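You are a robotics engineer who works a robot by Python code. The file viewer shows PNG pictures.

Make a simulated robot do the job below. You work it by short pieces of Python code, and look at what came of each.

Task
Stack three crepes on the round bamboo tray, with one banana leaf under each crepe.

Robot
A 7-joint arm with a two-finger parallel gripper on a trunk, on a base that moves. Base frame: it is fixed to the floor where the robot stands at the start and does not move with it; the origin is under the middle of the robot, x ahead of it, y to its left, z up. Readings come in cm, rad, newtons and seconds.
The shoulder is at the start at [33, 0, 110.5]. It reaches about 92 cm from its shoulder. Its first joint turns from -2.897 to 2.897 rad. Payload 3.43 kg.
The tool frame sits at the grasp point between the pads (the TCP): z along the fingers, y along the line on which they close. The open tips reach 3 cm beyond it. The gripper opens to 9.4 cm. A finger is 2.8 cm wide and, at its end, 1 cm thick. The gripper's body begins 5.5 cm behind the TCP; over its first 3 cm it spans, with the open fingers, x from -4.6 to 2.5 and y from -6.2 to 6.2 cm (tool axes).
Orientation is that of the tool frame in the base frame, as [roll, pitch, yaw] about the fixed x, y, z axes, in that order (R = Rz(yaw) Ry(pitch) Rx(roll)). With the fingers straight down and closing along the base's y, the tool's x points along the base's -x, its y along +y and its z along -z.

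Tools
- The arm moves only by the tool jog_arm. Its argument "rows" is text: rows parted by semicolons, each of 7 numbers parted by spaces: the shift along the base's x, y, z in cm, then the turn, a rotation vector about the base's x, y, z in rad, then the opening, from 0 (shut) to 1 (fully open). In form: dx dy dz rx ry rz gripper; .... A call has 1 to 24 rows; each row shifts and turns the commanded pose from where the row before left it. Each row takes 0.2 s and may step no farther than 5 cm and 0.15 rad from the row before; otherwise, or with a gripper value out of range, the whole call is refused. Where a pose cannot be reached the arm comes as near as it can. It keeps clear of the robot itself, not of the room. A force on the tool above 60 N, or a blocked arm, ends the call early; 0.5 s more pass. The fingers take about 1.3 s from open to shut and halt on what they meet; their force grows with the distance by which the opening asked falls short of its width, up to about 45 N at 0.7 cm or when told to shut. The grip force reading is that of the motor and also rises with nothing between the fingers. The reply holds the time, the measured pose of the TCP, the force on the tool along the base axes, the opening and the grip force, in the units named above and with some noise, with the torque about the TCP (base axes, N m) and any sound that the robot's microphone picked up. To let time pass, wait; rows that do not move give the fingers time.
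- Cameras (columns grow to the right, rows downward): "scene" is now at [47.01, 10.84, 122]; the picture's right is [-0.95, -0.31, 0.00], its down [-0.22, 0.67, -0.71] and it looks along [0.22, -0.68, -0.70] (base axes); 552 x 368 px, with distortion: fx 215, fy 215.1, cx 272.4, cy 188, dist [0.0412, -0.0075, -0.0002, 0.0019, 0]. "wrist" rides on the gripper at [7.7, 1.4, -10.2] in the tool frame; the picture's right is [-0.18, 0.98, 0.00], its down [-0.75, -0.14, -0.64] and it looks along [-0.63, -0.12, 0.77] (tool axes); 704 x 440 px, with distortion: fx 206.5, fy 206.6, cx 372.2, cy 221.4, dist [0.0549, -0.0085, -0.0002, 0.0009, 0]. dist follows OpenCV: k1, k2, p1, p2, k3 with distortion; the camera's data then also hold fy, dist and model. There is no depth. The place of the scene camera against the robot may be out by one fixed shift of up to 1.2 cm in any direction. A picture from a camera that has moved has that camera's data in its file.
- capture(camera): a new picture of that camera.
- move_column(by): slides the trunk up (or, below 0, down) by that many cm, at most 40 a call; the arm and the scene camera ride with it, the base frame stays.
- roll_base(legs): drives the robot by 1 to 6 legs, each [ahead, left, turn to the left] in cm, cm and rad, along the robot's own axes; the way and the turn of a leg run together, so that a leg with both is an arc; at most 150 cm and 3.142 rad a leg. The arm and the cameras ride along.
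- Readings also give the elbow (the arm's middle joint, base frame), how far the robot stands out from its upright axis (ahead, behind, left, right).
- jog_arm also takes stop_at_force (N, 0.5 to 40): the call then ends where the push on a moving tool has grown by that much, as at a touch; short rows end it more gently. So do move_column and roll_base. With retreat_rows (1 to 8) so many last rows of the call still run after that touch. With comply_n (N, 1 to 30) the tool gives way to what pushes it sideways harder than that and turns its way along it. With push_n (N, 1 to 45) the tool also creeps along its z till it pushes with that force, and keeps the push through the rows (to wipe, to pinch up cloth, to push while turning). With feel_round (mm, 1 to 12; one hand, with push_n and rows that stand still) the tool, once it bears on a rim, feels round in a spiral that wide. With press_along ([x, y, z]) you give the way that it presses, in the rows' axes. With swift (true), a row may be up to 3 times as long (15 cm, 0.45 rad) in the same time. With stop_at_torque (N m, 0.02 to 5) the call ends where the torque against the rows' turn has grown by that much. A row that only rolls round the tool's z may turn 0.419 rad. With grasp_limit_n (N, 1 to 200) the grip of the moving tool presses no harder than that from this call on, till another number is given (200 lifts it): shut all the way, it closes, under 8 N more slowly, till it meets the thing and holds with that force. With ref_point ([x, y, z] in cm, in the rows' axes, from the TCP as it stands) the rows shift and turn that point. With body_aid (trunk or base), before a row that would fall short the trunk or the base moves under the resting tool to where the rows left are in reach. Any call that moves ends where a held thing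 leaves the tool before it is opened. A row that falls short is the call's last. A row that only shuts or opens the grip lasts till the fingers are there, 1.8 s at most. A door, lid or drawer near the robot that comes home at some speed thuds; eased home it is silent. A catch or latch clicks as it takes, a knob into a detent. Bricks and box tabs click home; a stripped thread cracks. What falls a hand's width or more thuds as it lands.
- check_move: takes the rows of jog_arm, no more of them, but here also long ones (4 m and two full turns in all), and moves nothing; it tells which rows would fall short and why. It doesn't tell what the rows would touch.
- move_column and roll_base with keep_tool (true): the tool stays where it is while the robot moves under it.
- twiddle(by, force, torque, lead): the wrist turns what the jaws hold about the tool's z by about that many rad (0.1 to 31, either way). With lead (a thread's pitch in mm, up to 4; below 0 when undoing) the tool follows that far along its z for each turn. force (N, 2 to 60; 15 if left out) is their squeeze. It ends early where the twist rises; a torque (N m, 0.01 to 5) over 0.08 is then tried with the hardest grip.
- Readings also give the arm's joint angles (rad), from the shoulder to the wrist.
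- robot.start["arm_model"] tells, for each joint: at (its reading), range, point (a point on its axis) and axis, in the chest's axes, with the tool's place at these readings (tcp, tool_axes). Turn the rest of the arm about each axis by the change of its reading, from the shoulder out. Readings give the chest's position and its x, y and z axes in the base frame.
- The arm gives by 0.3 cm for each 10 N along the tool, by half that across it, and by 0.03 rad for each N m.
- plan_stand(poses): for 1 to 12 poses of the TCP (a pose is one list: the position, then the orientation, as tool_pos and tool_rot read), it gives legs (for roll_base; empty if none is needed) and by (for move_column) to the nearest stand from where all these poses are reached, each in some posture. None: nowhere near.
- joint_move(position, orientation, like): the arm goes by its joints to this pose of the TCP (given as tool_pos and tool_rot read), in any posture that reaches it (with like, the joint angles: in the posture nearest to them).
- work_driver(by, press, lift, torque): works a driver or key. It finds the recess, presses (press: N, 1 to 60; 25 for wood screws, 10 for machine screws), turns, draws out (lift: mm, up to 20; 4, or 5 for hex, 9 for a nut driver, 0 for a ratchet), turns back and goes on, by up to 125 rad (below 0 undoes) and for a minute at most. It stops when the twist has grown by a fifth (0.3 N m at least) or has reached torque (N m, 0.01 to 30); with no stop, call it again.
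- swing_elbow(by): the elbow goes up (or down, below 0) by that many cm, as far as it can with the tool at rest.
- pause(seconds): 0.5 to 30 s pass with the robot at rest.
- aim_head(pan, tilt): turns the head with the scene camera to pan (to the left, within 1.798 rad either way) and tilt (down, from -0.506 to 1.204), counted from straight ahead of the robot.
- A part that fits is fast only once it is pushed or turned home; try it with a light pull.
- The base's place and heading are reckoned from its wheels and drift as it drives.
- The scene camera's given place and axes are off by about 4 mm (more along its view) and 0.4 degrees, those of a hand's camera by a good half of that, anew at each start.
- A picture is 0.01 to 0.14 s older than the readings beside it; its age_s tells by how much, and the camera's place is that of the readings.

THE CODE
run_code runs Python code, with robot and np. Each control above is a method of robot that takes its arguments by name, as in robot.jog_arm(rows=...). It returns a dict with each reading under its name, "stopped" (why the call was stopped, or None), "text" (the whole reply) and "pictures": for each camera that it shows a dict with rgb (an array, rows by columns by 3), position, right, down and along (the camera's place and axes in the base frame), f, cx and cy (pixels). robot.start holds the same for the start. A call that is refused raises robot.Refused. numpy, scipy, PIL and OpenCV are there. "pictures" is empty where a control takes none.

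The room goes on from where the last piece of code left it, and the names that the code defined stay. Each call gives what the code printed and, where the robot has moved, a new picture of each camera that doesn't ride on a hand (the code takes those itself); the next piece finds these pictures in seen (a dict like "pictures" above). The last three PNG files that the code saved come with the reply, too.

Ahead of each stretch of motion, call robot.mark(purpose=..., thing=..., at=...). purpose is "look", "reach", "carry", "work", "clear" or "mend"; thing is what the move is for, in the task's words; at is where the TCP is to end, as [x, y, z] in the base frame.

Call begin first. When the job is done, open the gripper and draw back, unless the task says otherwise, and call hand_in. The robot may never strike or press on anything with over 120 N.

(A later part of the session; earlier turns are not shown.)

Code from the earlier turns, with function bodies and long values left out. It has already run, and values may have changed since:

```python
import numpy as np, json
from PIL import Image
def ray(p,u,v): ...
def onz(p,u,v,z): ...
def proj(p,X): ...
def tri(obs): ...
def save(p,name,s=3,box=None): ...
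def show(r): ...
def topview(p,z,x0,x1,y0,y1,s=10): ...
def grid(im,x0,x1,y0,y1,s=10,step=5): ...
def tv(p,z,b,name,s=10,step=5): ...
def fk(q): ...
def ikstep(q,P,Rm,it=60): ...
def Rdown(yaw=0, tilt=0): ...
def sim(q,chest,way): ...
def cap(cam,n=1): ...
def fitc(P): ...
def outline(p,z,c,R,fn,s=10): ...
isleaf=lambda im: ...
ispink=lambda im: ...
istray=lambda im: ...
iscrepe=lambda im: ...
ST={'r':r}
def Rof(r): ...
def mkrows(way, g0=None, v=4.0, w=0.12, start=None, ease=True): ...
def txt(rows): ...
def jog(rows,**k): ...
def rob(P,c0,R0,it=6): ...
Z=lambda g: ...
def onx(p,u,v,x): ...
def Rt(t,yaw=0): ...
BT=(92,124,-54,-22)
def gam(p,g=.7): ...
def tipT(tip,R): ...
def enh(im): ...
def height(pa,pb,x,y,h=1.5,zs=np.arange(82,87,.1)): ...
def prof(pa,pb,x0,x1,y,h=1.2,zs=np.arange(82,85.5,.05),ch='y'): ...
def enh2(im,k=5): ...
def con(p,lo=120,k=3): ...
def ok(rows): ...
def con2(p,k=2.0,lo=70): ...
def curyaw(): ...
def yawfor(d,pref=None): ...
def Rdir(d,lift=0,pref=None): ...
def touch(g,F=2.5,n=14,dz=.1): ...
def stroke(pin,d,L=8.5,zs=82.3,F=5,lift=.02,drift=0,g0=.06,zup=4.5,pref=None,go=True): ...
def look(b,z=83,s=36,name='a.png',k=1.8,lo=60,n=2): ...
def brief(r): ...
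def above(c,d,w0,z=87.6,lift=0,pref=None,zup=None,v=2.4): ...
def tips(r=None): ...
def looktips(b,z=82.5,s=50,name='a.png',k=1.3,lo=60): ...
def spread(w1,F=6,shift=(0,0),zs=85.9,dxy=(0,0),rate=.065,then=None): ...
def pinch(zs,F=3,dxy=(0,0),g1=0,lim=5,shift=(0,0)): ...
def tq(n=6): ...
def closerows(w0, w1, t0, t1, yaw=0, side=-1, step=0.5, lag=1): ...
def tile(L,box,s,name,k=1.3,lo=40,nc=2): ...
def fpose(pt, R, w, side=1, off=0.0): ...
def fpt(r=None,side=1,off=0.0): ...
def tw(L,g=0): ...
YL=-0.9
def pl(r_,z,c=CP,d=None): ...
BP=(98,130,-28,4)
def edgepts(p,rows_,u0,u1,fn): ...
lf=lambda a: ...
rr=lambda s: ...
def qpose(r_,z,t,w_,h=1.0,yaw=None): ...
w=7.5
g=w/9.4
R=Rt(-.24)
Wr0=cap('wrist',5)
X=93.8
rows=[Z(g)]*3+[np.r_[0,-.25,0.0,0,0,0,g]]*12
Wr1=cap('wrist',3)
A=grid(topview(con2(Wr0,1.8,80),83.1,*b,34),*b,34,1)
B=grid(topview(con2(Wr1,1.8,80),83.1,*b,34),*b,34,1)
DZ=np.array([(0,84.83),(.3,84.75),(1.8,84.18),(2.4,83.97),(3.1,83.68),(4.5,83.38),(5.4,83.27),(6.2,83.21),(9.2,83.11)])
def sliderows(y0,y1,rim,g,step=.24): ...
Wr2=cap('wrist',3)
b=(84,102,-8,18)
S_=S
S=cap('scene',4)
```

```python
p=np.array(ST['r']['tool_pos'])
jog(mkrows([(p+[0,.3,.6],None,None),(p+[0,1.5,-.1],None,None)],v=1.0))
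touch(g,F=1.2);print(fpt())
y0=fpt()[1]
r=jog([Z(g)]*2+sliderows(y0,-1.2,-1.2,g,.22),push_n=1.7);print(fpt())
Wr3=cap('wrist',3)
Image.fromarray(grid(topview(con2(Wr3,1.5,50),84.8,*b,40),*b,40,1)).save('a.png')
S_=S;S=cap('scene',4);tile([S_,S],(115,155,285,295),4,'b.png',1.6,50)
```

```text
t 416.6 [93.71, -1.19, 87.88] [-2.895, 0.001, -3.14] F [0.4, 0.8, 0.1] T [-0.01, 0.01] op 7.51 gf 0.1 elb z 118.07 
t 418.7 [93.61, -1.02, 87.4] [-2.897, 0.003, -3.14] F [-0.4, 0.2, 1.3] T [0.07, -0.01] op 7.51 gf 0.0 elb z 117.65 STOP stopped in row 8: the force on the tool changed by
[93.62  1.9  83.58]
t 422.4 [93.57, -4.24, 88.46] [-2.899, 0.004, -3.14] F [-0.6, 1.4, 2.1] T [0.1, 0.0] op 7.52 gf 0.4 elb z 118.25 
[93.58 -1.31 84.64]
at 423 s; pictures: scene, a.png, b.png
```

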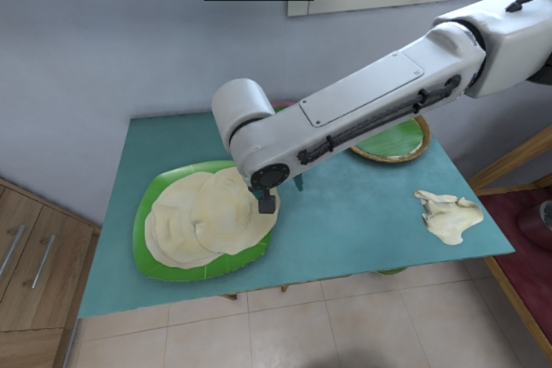

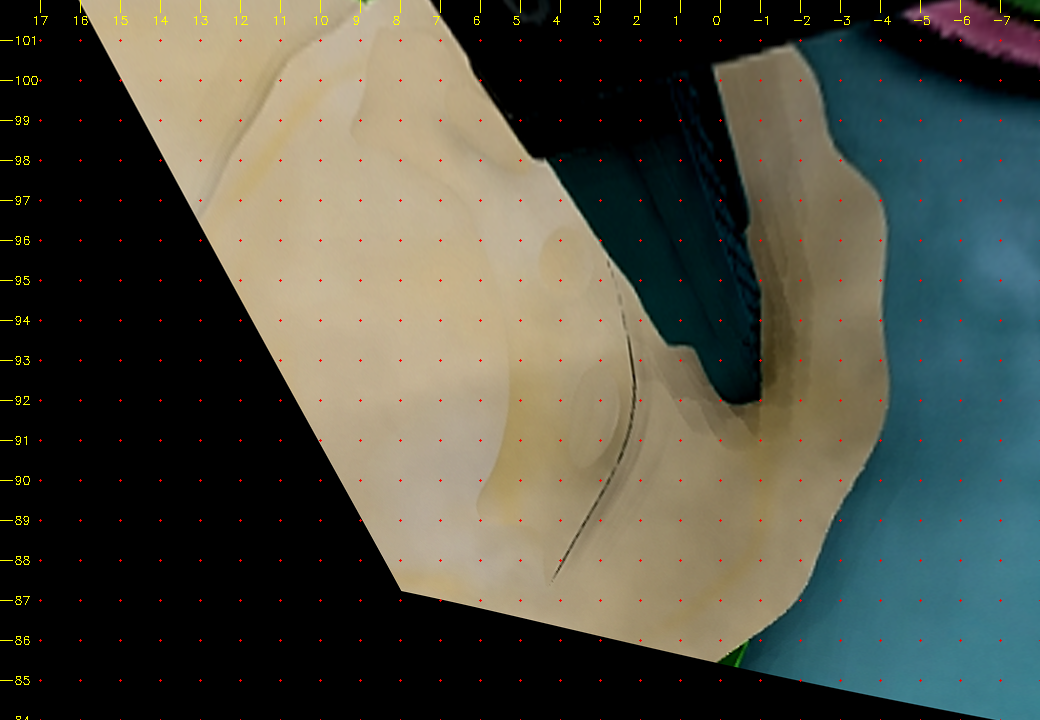

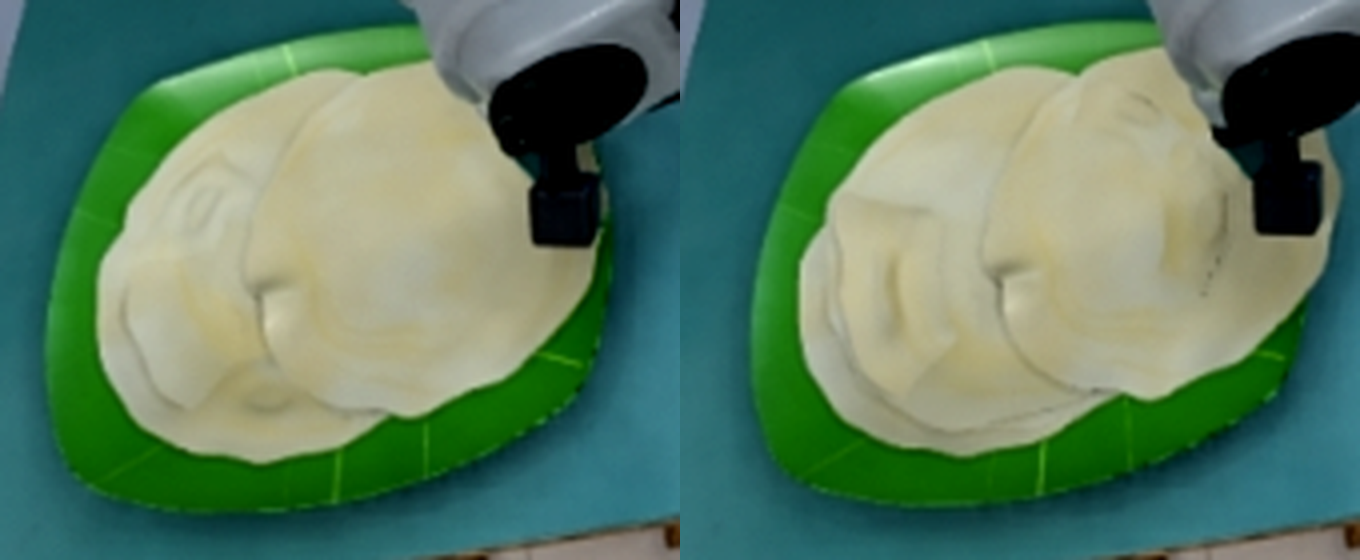

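```python
jog([np.r_[0,-.22,0.07,0,0,0,g]]*2,push_n=1.5)
robot.mark(purpose='reach',thing='edge of the second crepe',at=[94,-5,86.6])
RIM=-2.3
p=np.array(ST['r']['tool_pos']);X=94.0
way=[(p+[0,0,.9],None,None)]
for (y,z),t,w_ in [((-5.55,84.7),.25,6.3),((-3.15,83.5),.65,4.8),((-.75,83.4),.9,3.6)]:
    R_=Rt(t);way.append((fpose((X,y+RIM,z),R_,w_,-1),R_,w_/9.4))
rows=mkrows(way,v=2,w=.11)
if ok(rows): r=jog(rows);print(fpt(side=-1),fpt(side=1),r['joint angles'],r['elbow'])
Wr4=cap('wrist',3);save(con2(Wr4,1.3,40),'a.png',4,(230,60,530,280))
S=cap('scene',3);save(con2(S,1.5,50),'b.png',6,(125,150,315,295))
```

```text
t 423.4 [93.83, -4.67, 88.56] [-2.899, 0.004, -3.14] F [0.2, 1.2, 1.7] T [0.13, 0.01] op 7.52 gf 1.0 elb z 118.34 
t 427.3 [93.84, -4.33, 86.58] [2.246, 0.006, 3.14] F [0.2, 0.5, 0.2] T [-0.02, -0.01] op 3.59 gf 0.0 elb z 103.07 
[93.86 -3.11 83.3 ] [93.85 -0.87 86.11] [1.183, 1.133, -1.829, 2.178, 1.606, -0.873, 0.852] [69.22, -44.21, 103.07]
at 427 s; pictures: scene, a.png, b.png
```

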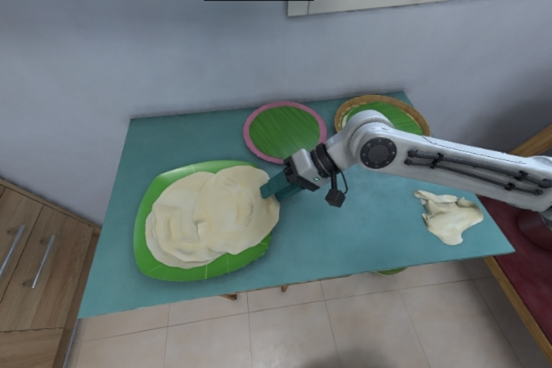

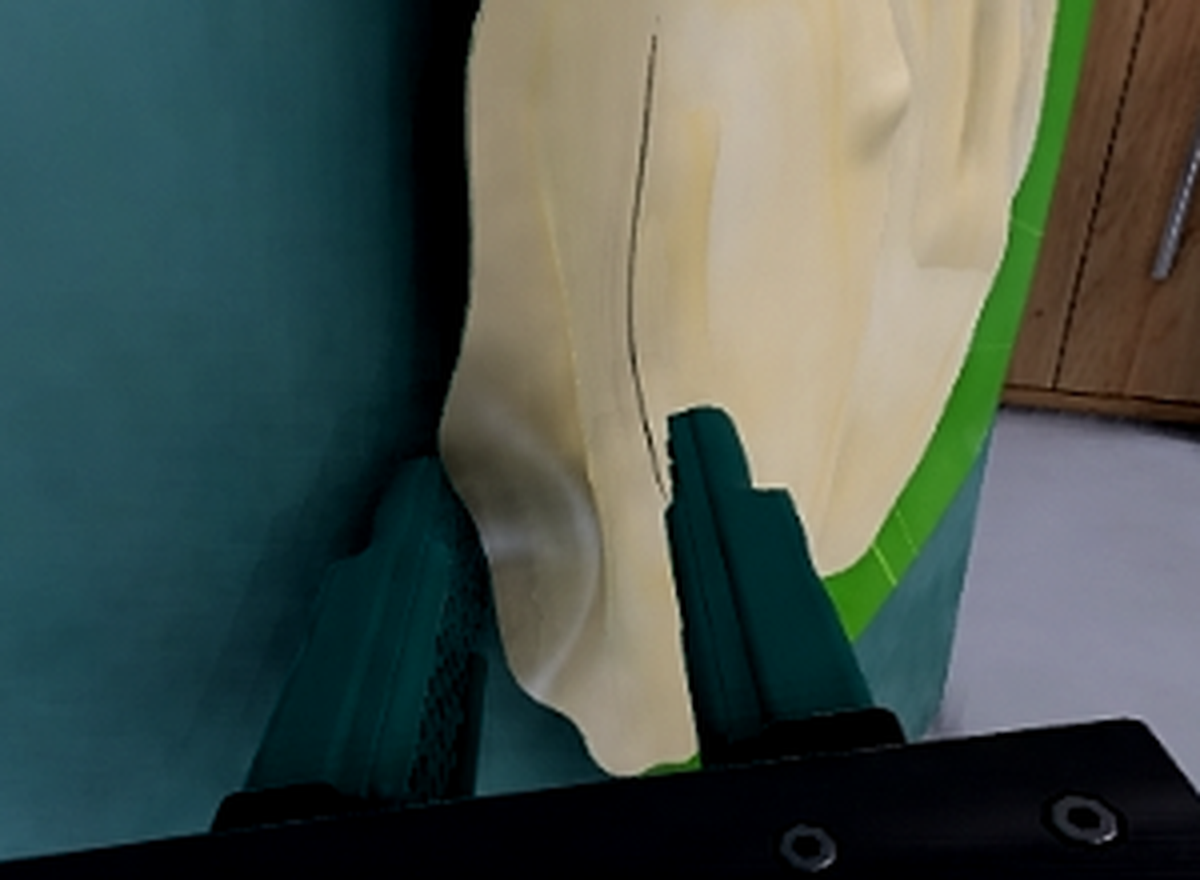

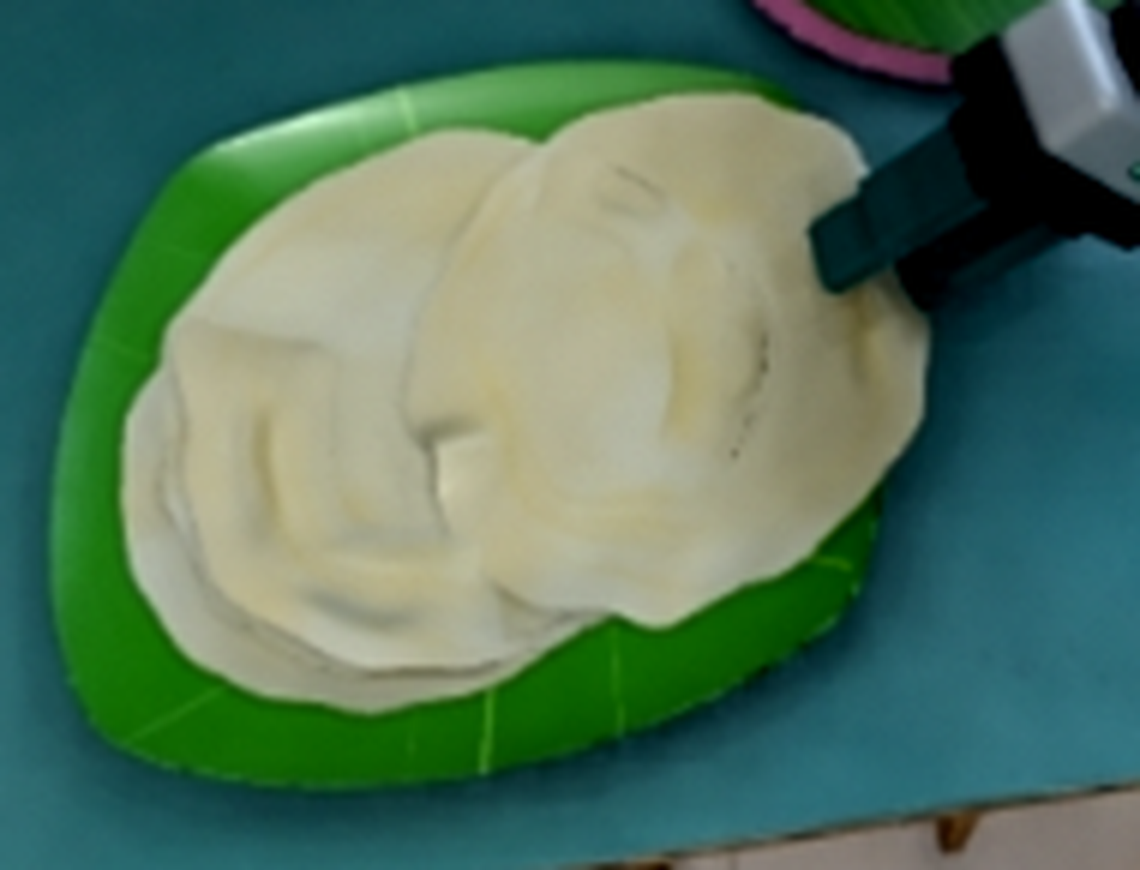

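```python
R=Rt(.95);way=[]
for (y,z),w_ in [((-3.3,84.0),3.0),((-3.2,84.8),2.4)]:
    way.append((fpose((X,y,z),R,w_,-1),R,w_/9.4))
rows=mkrows(way,v=.6,ease=False)
if ok(rows): jog(rows);print(fpt(side=-1))
Wr5=cap('wrist',3);save(con2(Wr5,1.3,40),'a.png',6,(290,100,450,250))
```

```text
t 428.2 [94.13, -4.89, 87.53] [2.186, -0.005, 3.14] F [-0.9, 0.6, -0.1] T [0.03, -0.03] op 2.4 gf 0.0 elb z 102.56 
[94.12 -3.13 84.82]
at 428 s; pictures: scene, a.png
```

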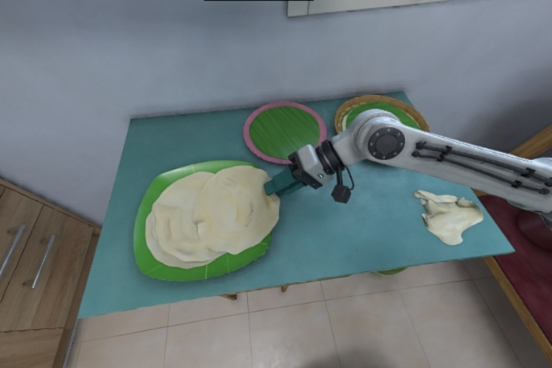

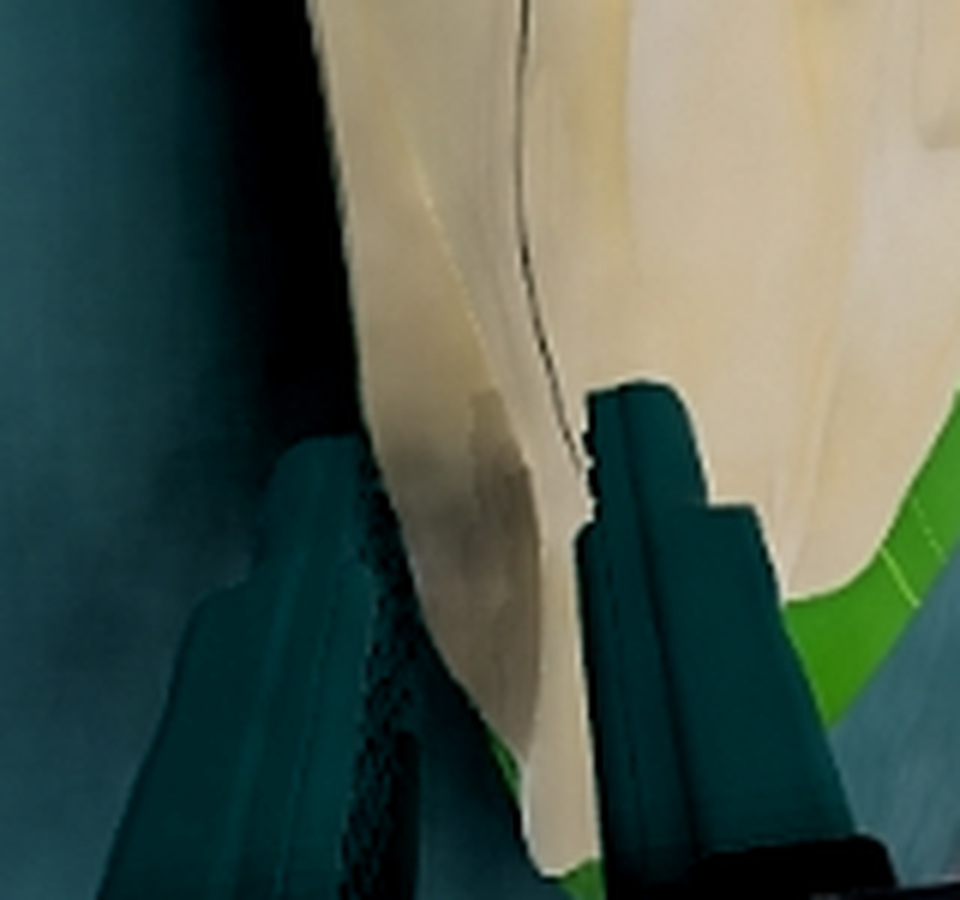

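```python
R=Rt(1.25)
rows=mkrows([(fpose((X,-3.0,86.2),R,2.4,-1),R,None)],v=.6,w=.1)
if ok(rows): r=jog(rows);print(fpt(side=-1),r['joint angles'])
Wr6=cap('wrist',3);save(con2(Wr6,1.3,40),'a.png',6,(290,100,450,250))
S=cap('scene',3);save(con2(S,1.5,50),'b.png',9,(205,150,315,260))
```

```text
t 429.4 [94.05, -5.55, 88.36] [1.896, 0.003, -3.139] F [0.0, 0.1, 1.0] T [-0.01, -0.01] op 2.4 gf 0.2 elb z 96.95 
[94.05 -3.09 86.26] [1.314, 0.935, -1.716, 2.047, 1.979, -0.972, 0.457]
at 429 s; pictures: scene, a.png, b.png
```

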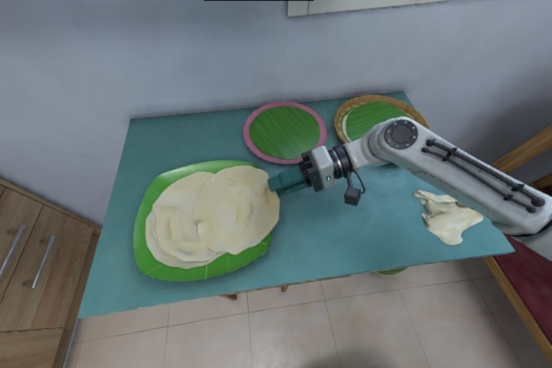

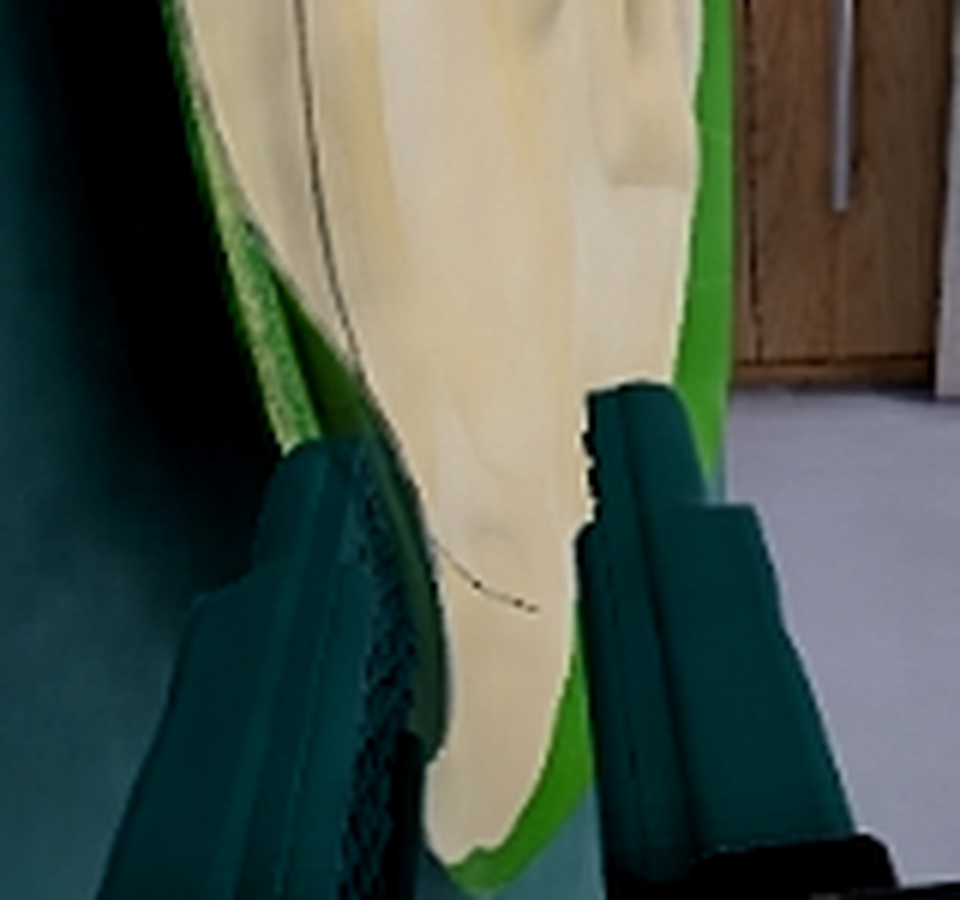

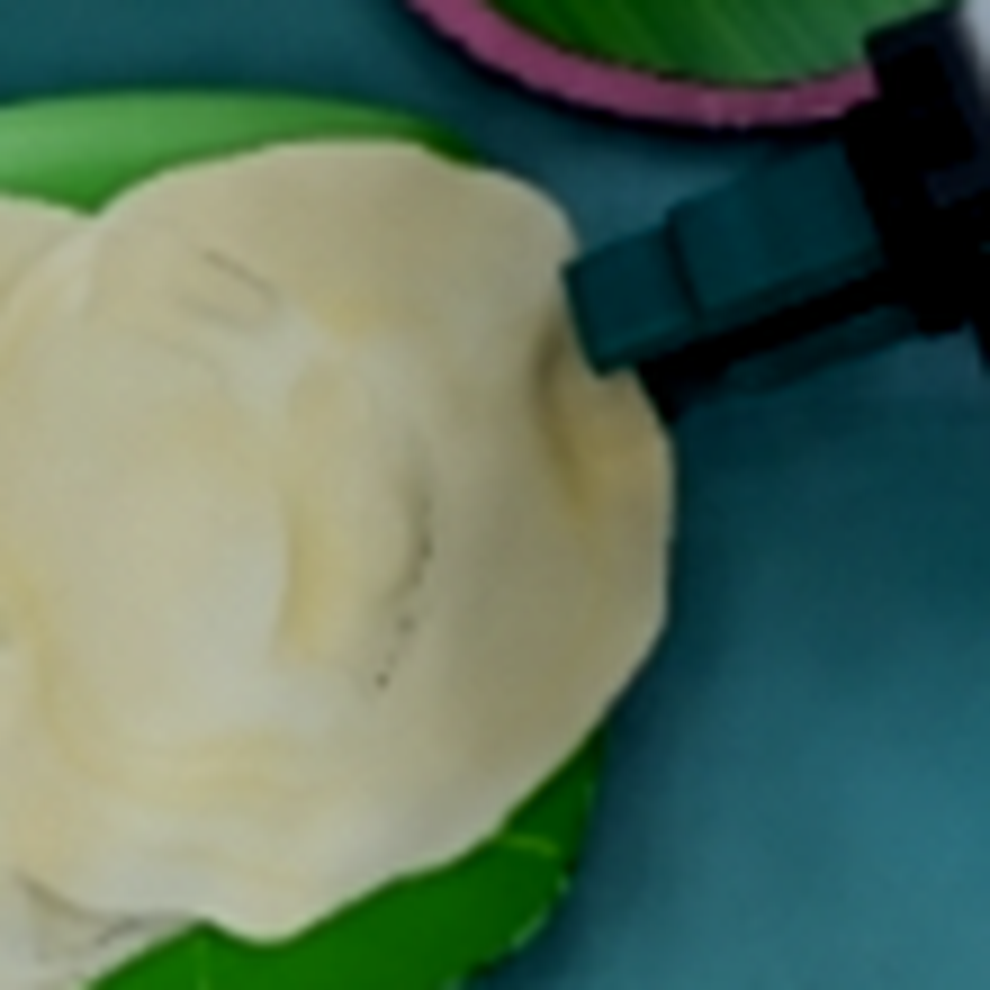

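```python
rows=mkrows([(fpose((X,-2.8,86.25),R,1.6,-1),R,1.6/9.4),(fpose((X,-2.7,86.25),R,.9,-1),R,.9/9.4)],v=.5,ease=False)
if ok(rows):
    jog(rows);r=jog([Z(0)],grasp_limit_n=5);print(fpt(side=-1))
Wr7=cap('wrist',3);save(con2(Wr7,1.3,40),'a.png',6,(290,100,450,250))
```

```text
t 430.4 [93.92, -5.45, 87.58] [1.892, -0.005, -3.138] F [-0.2, 0.1, 0.2] T [0.0, -0.02] op 0.83 gf 0.1 elb z 97.01 
t 431.0 [93.93, -5.45, 87.55] [1.892, -0.009, -3.138] F [-0.5, -0.6, -0.5] T [0.03, 0.02] op 0.19 gf 7.5 elb z 96.85 
   > mean force: [-0.16, 0.0, -0.14]
[93.91 -2.63 86.51]
at 431 s; pictures: scene, a.png
```

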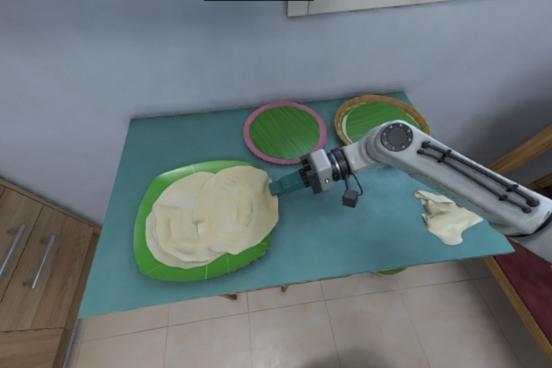

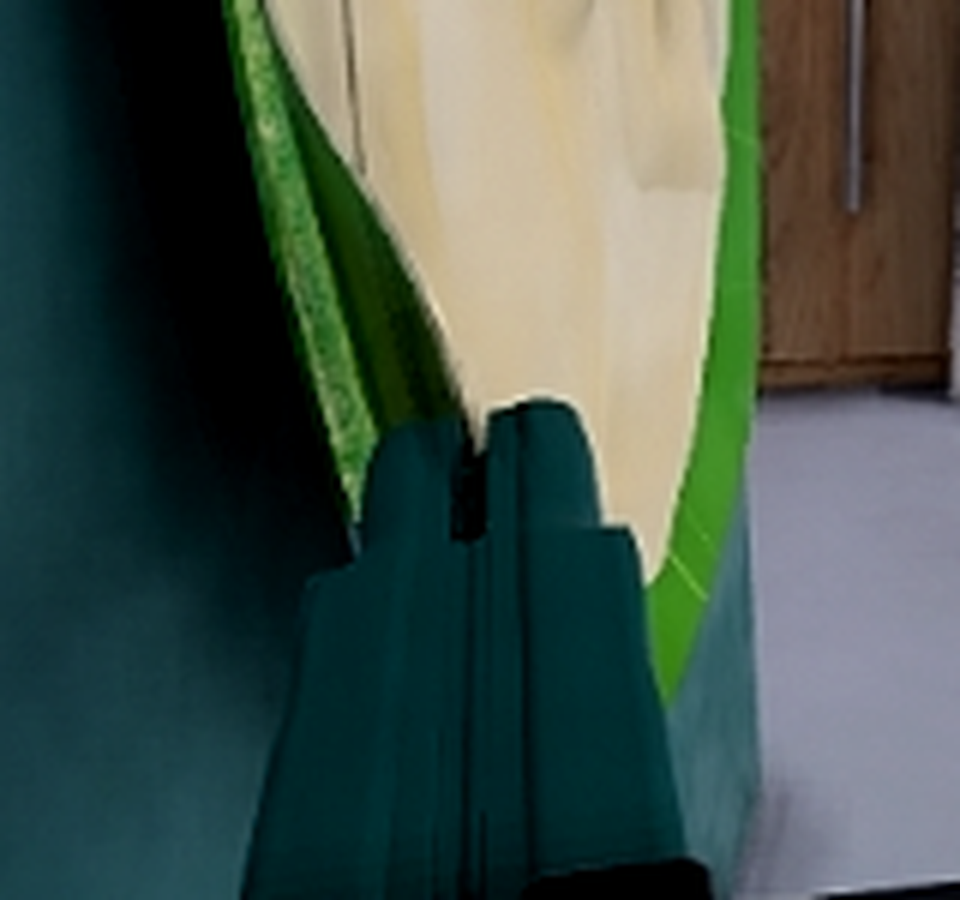

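```python
robot.mark(purpose='carry',thing='second crepe to the tray',at=[114,-44,88])
PA=[((91.8,-7.5,86.4),1.05,-.25),((89.0,-14,86.0),.9,-.2)]
rows=mkrows(tw(PA),v=1.6)
if ok(rows): r=jog(rows);print(r['elbow'])
S=cap('scene',3);save(con2(S,1.5,50),'a.png',5,(125,130,365,295))
```

```text
t 433.3 [88.57, -16.29, 87.77] [2.237, 0.003, 2.945] F [-0.8, 0.5, -0.1] T [0.02, -0.02] op 0.19 gf 6.9 elb z 105.82 
[56.17, -49.46, 105.82]
at 433 s; pictures: scene, a.png
```

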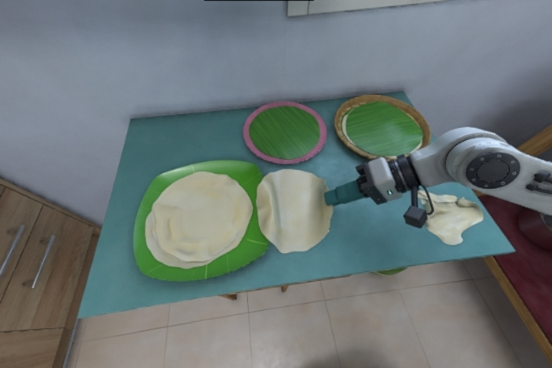

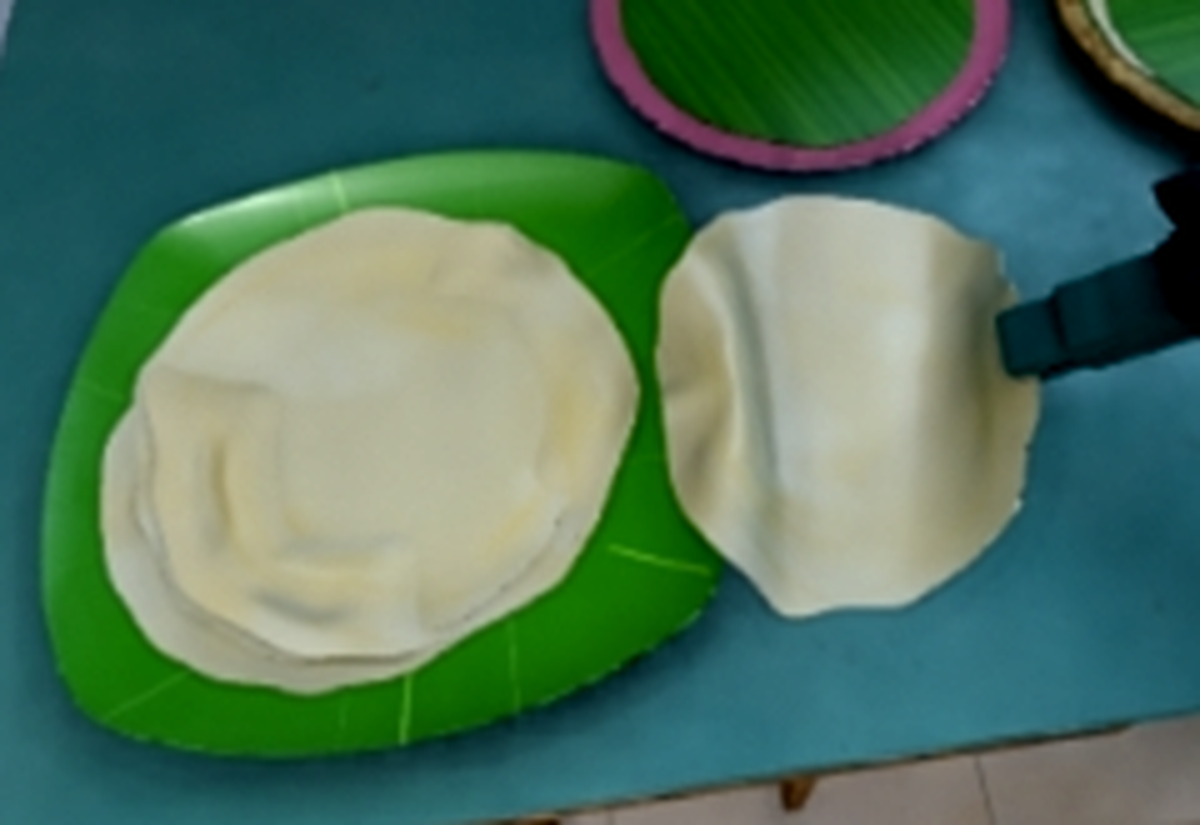

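```python
PB=[((89.6,-20,86.0),.8,.15),((94.0,-26.8,86.6),.65,.55),((100,-31.9,87.2),.55,.75),((105,-36.2,87.3),.45,.78)]
rows=mkrows(tw(PB),v=1.8)
if ok(rows): r=jog(rows);print(r['elbow'])
Wr8=cap('wrist',3);save(con2(Wr8,1.3,40),'a.png',2,(104,0,704,330))
S=cap('scene',3);save(con2(S,1.5,50),'b.png',6,(275,70,465,230))
```

```text
t 437.2 [105.75, -37.13, 90.05] [2.689, 0.003, -2.36] F [-0.3, 0.4, -0.1] T [-0.02, 0.03] op 0.19 gf 7.4 elb z 114.68 
[78.12, -42.52, 114.68]
at 438 s; pictures: scene, a.png, b.png
```

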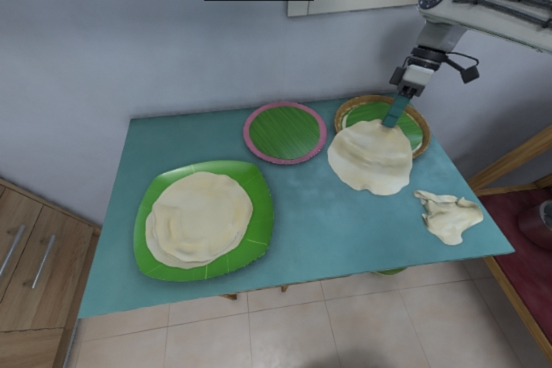

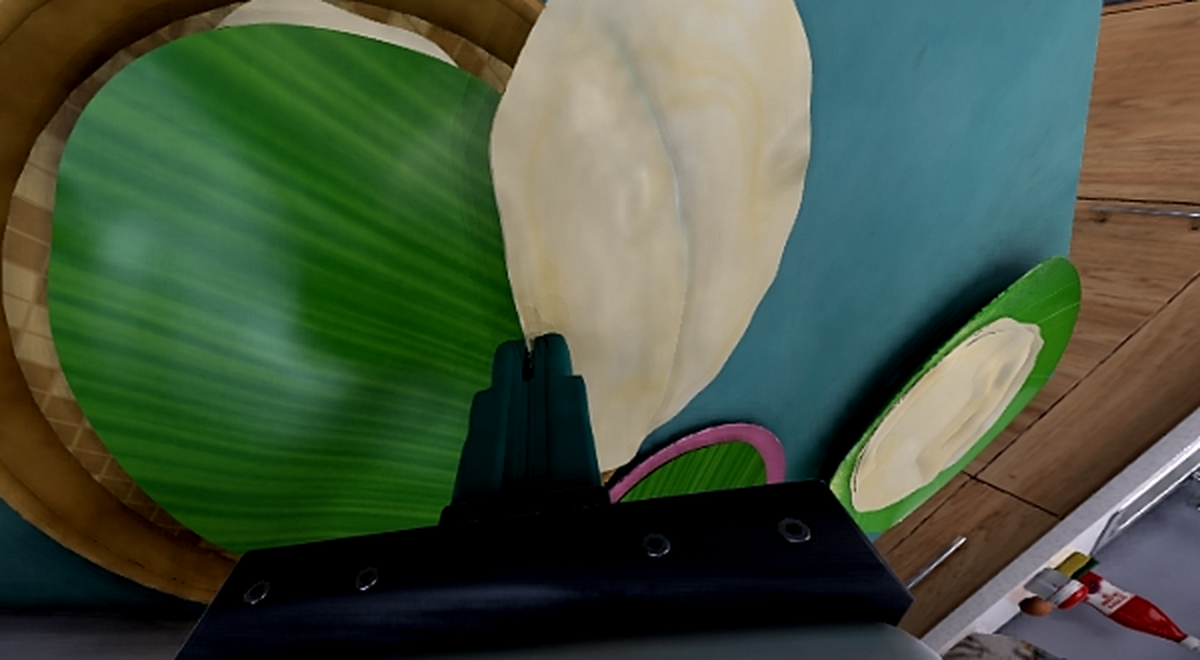

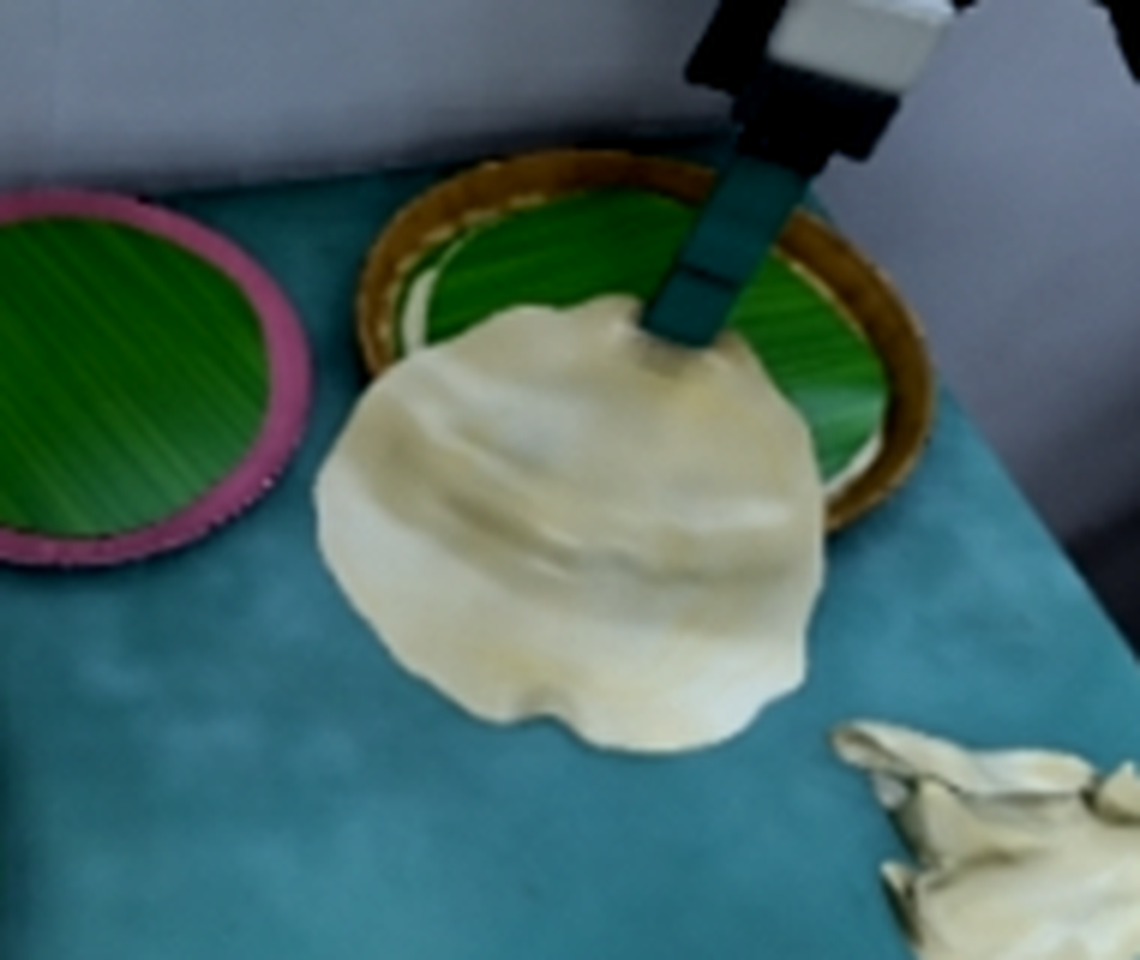

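```python
PC=[((109,-39.7,87.0),.33,.78),((112.5,-42.6,86.2),.2,.8)]
rows=mkrows(tw(PC),v=1.6)
if ok(rows): r=jog(rows);print(r['elbow'])
Wr9=look(BT,83.4,32,k=1.3,lo=40)
S=cap('scene',4);Image.fromarray(grid(topview(con2(S,1.4,40),83.9,*BT,24),*BT,24,2)).save('b.png')
```

```text
t 439.4 [112.96, -43.12, 89.01] [2.945, 0.001, -2.341] F [0.2, -0.3, -0.4] T [0.0, 0.0] op 0.19 gf 6.7 elb z 114.63 
[82.88, -37.64, 114.63]
at 440 s; pictures: scene, a.png, b.png
```

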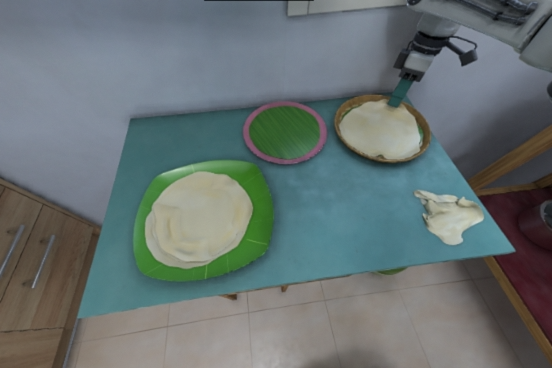

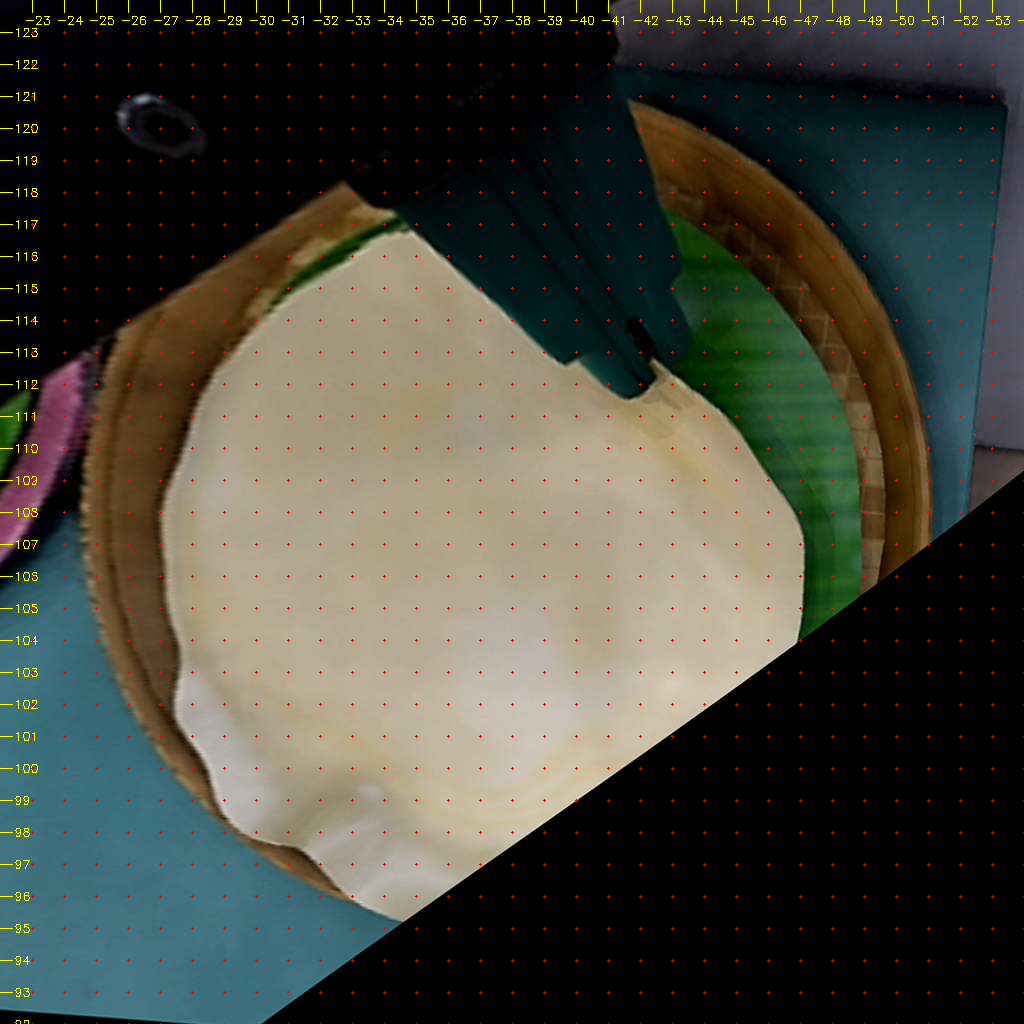

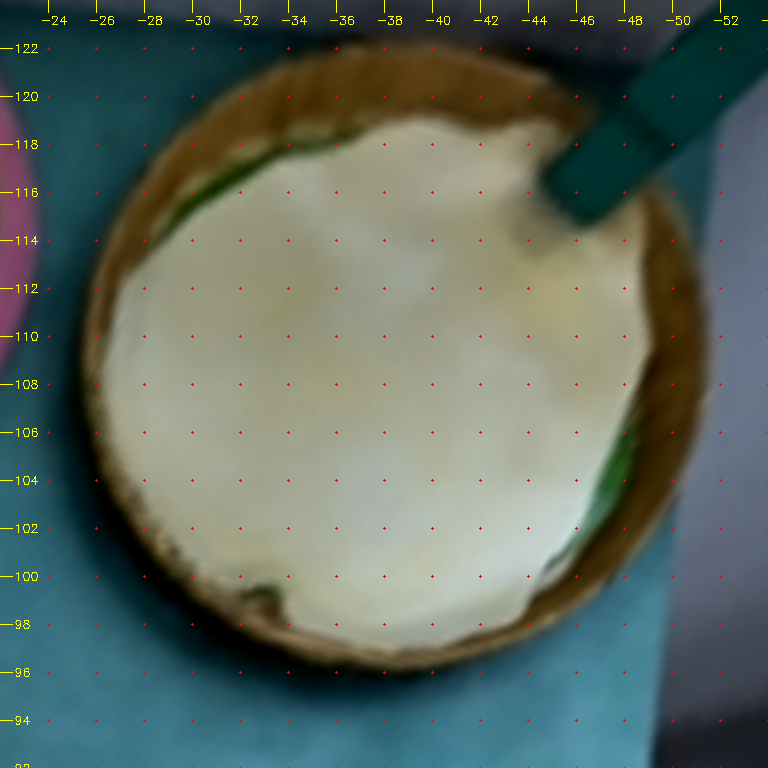

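```python
rows=mkrows(tw([((114.8,-44.3,84.9),.1,.8)]),v=1.2)
if ok(rows):
    jog(rows)
    robot.mark(purpose='clear',thing='second crepe',at=[110,-38,93])
    jog([Z(.11)],grasp_limit_n=200)
    rows=mkrows(tw([((115.7,-45.3,84.7),0,.8),((115.6,-45.2,86.6),0,.72),((110,-38,90.8),0,0.1)],g=.11),v=1.8)
    if ok(rows): jog(rows)
Wr10=look(BT,83.4,32,k=1.3,lo=40)
S=cap('scene',3);save(con2(S,1.5,50),'c.png',7,(295,70,455,200))
```

```text
t 440.6 [114.91, -44.32, 87.98] [3.04, -0.002, -2.34] F [-0.7, -0.6, -0.1] T [0.02, 0.03] op 0.19 gf 7.0 elb z 114.16 
t 441.5 [114.94, -44.31, 87.93] [3.04, -0.002, -2.34] F [-0.8, 0.2, 0.1] T [-0.01, 0.01] op 1.08 gf 0.1 elb z 114.05 
   > mean force: [-0.01, 0.17, -0.32]
t 443.8 [110.19, -38.02, 93.74] [-3.136, 0.008, -3.05] F [-0.2, 0.5, -0.2] T [-0.03, -0.05] op 1.08 gf 0.0 elb z 118.93
at 444 s; pictures: scene, a.png, c.png
```

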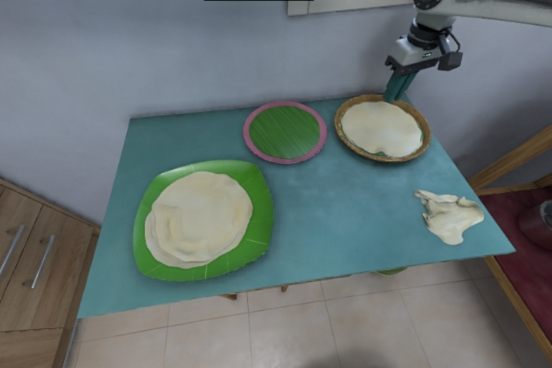

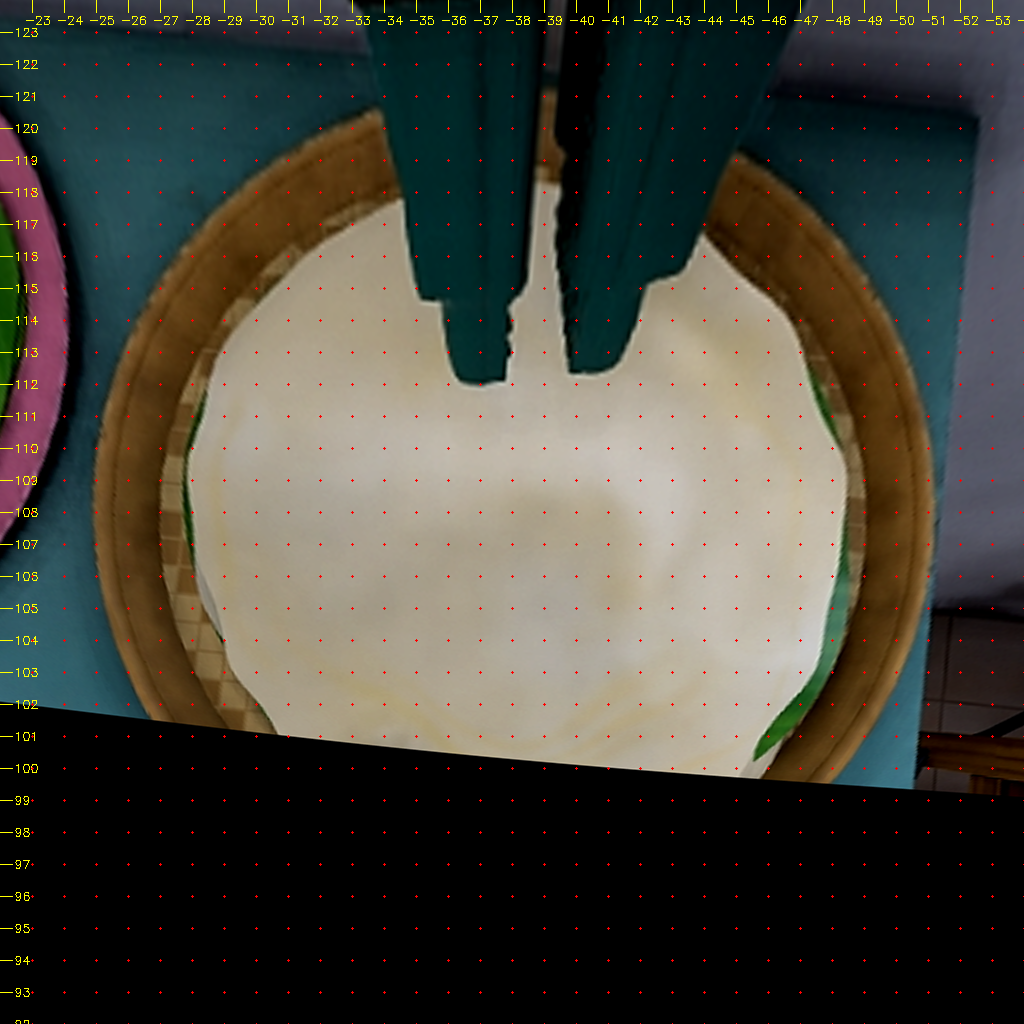

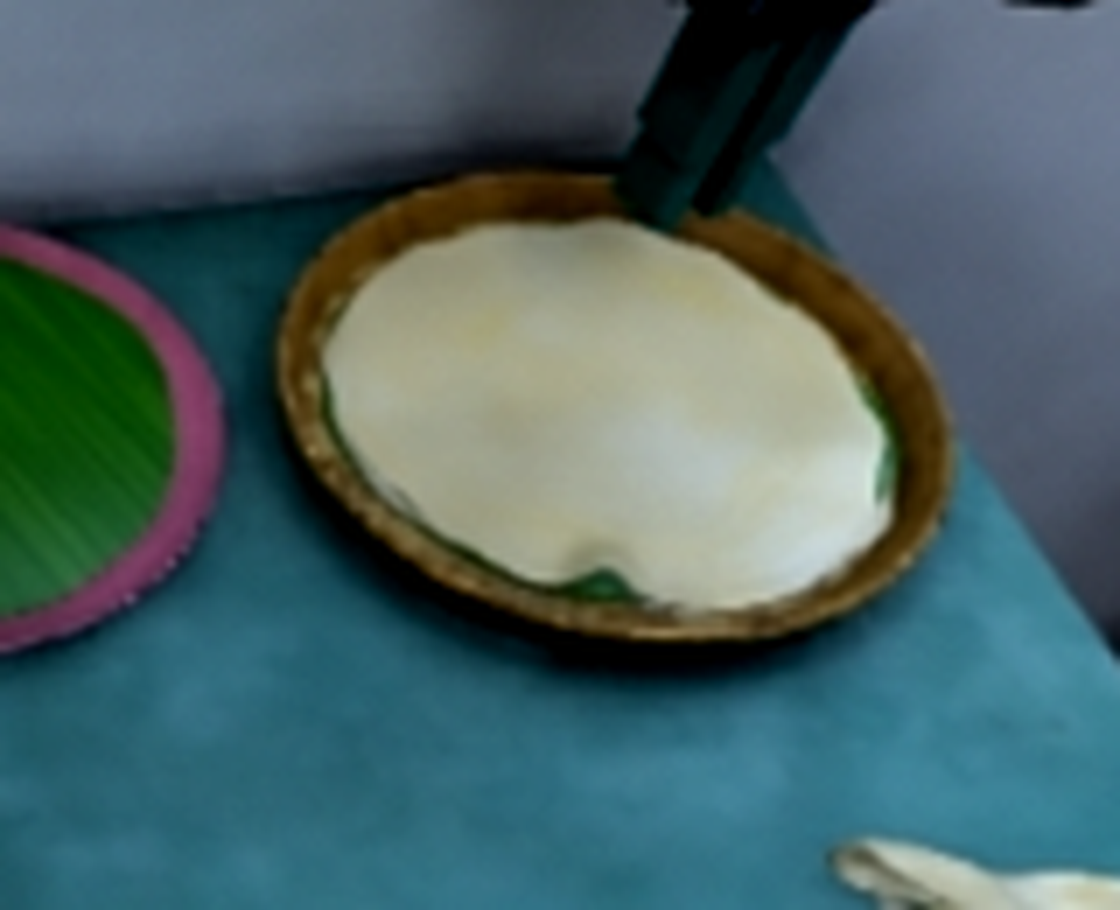

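```python
robot.mark(purpose='reach',thing='third banana leaf',at=[106,-18,85.6])
w=6.9;g=w/9.4;R=Rt(.055,YL)
rows=mkrows([(fpose(pl(8.5,90),Rt(.03,-.6),w),Rt(.03,-.6),g),(fpose(pl(6.9,86),R,w),R,g)],v=3.5,w=.14)
if ok(rows): r=jog(rows);print(r['elbow'])
Wm0=look(BP,82.7,32,k=1.5,lo=30)
```

```text
t 446.1 [105.99, -18.19, 88.83] [3.087, -0.001, 2.249] F [-0.9, 0.1, 0.2] T [0.0, 0.01] op 6.88 gf 0.1 elb z 115.54 
[79.43, -41.44, 115.54]
at 446 s; pictures: scene, a.png
```

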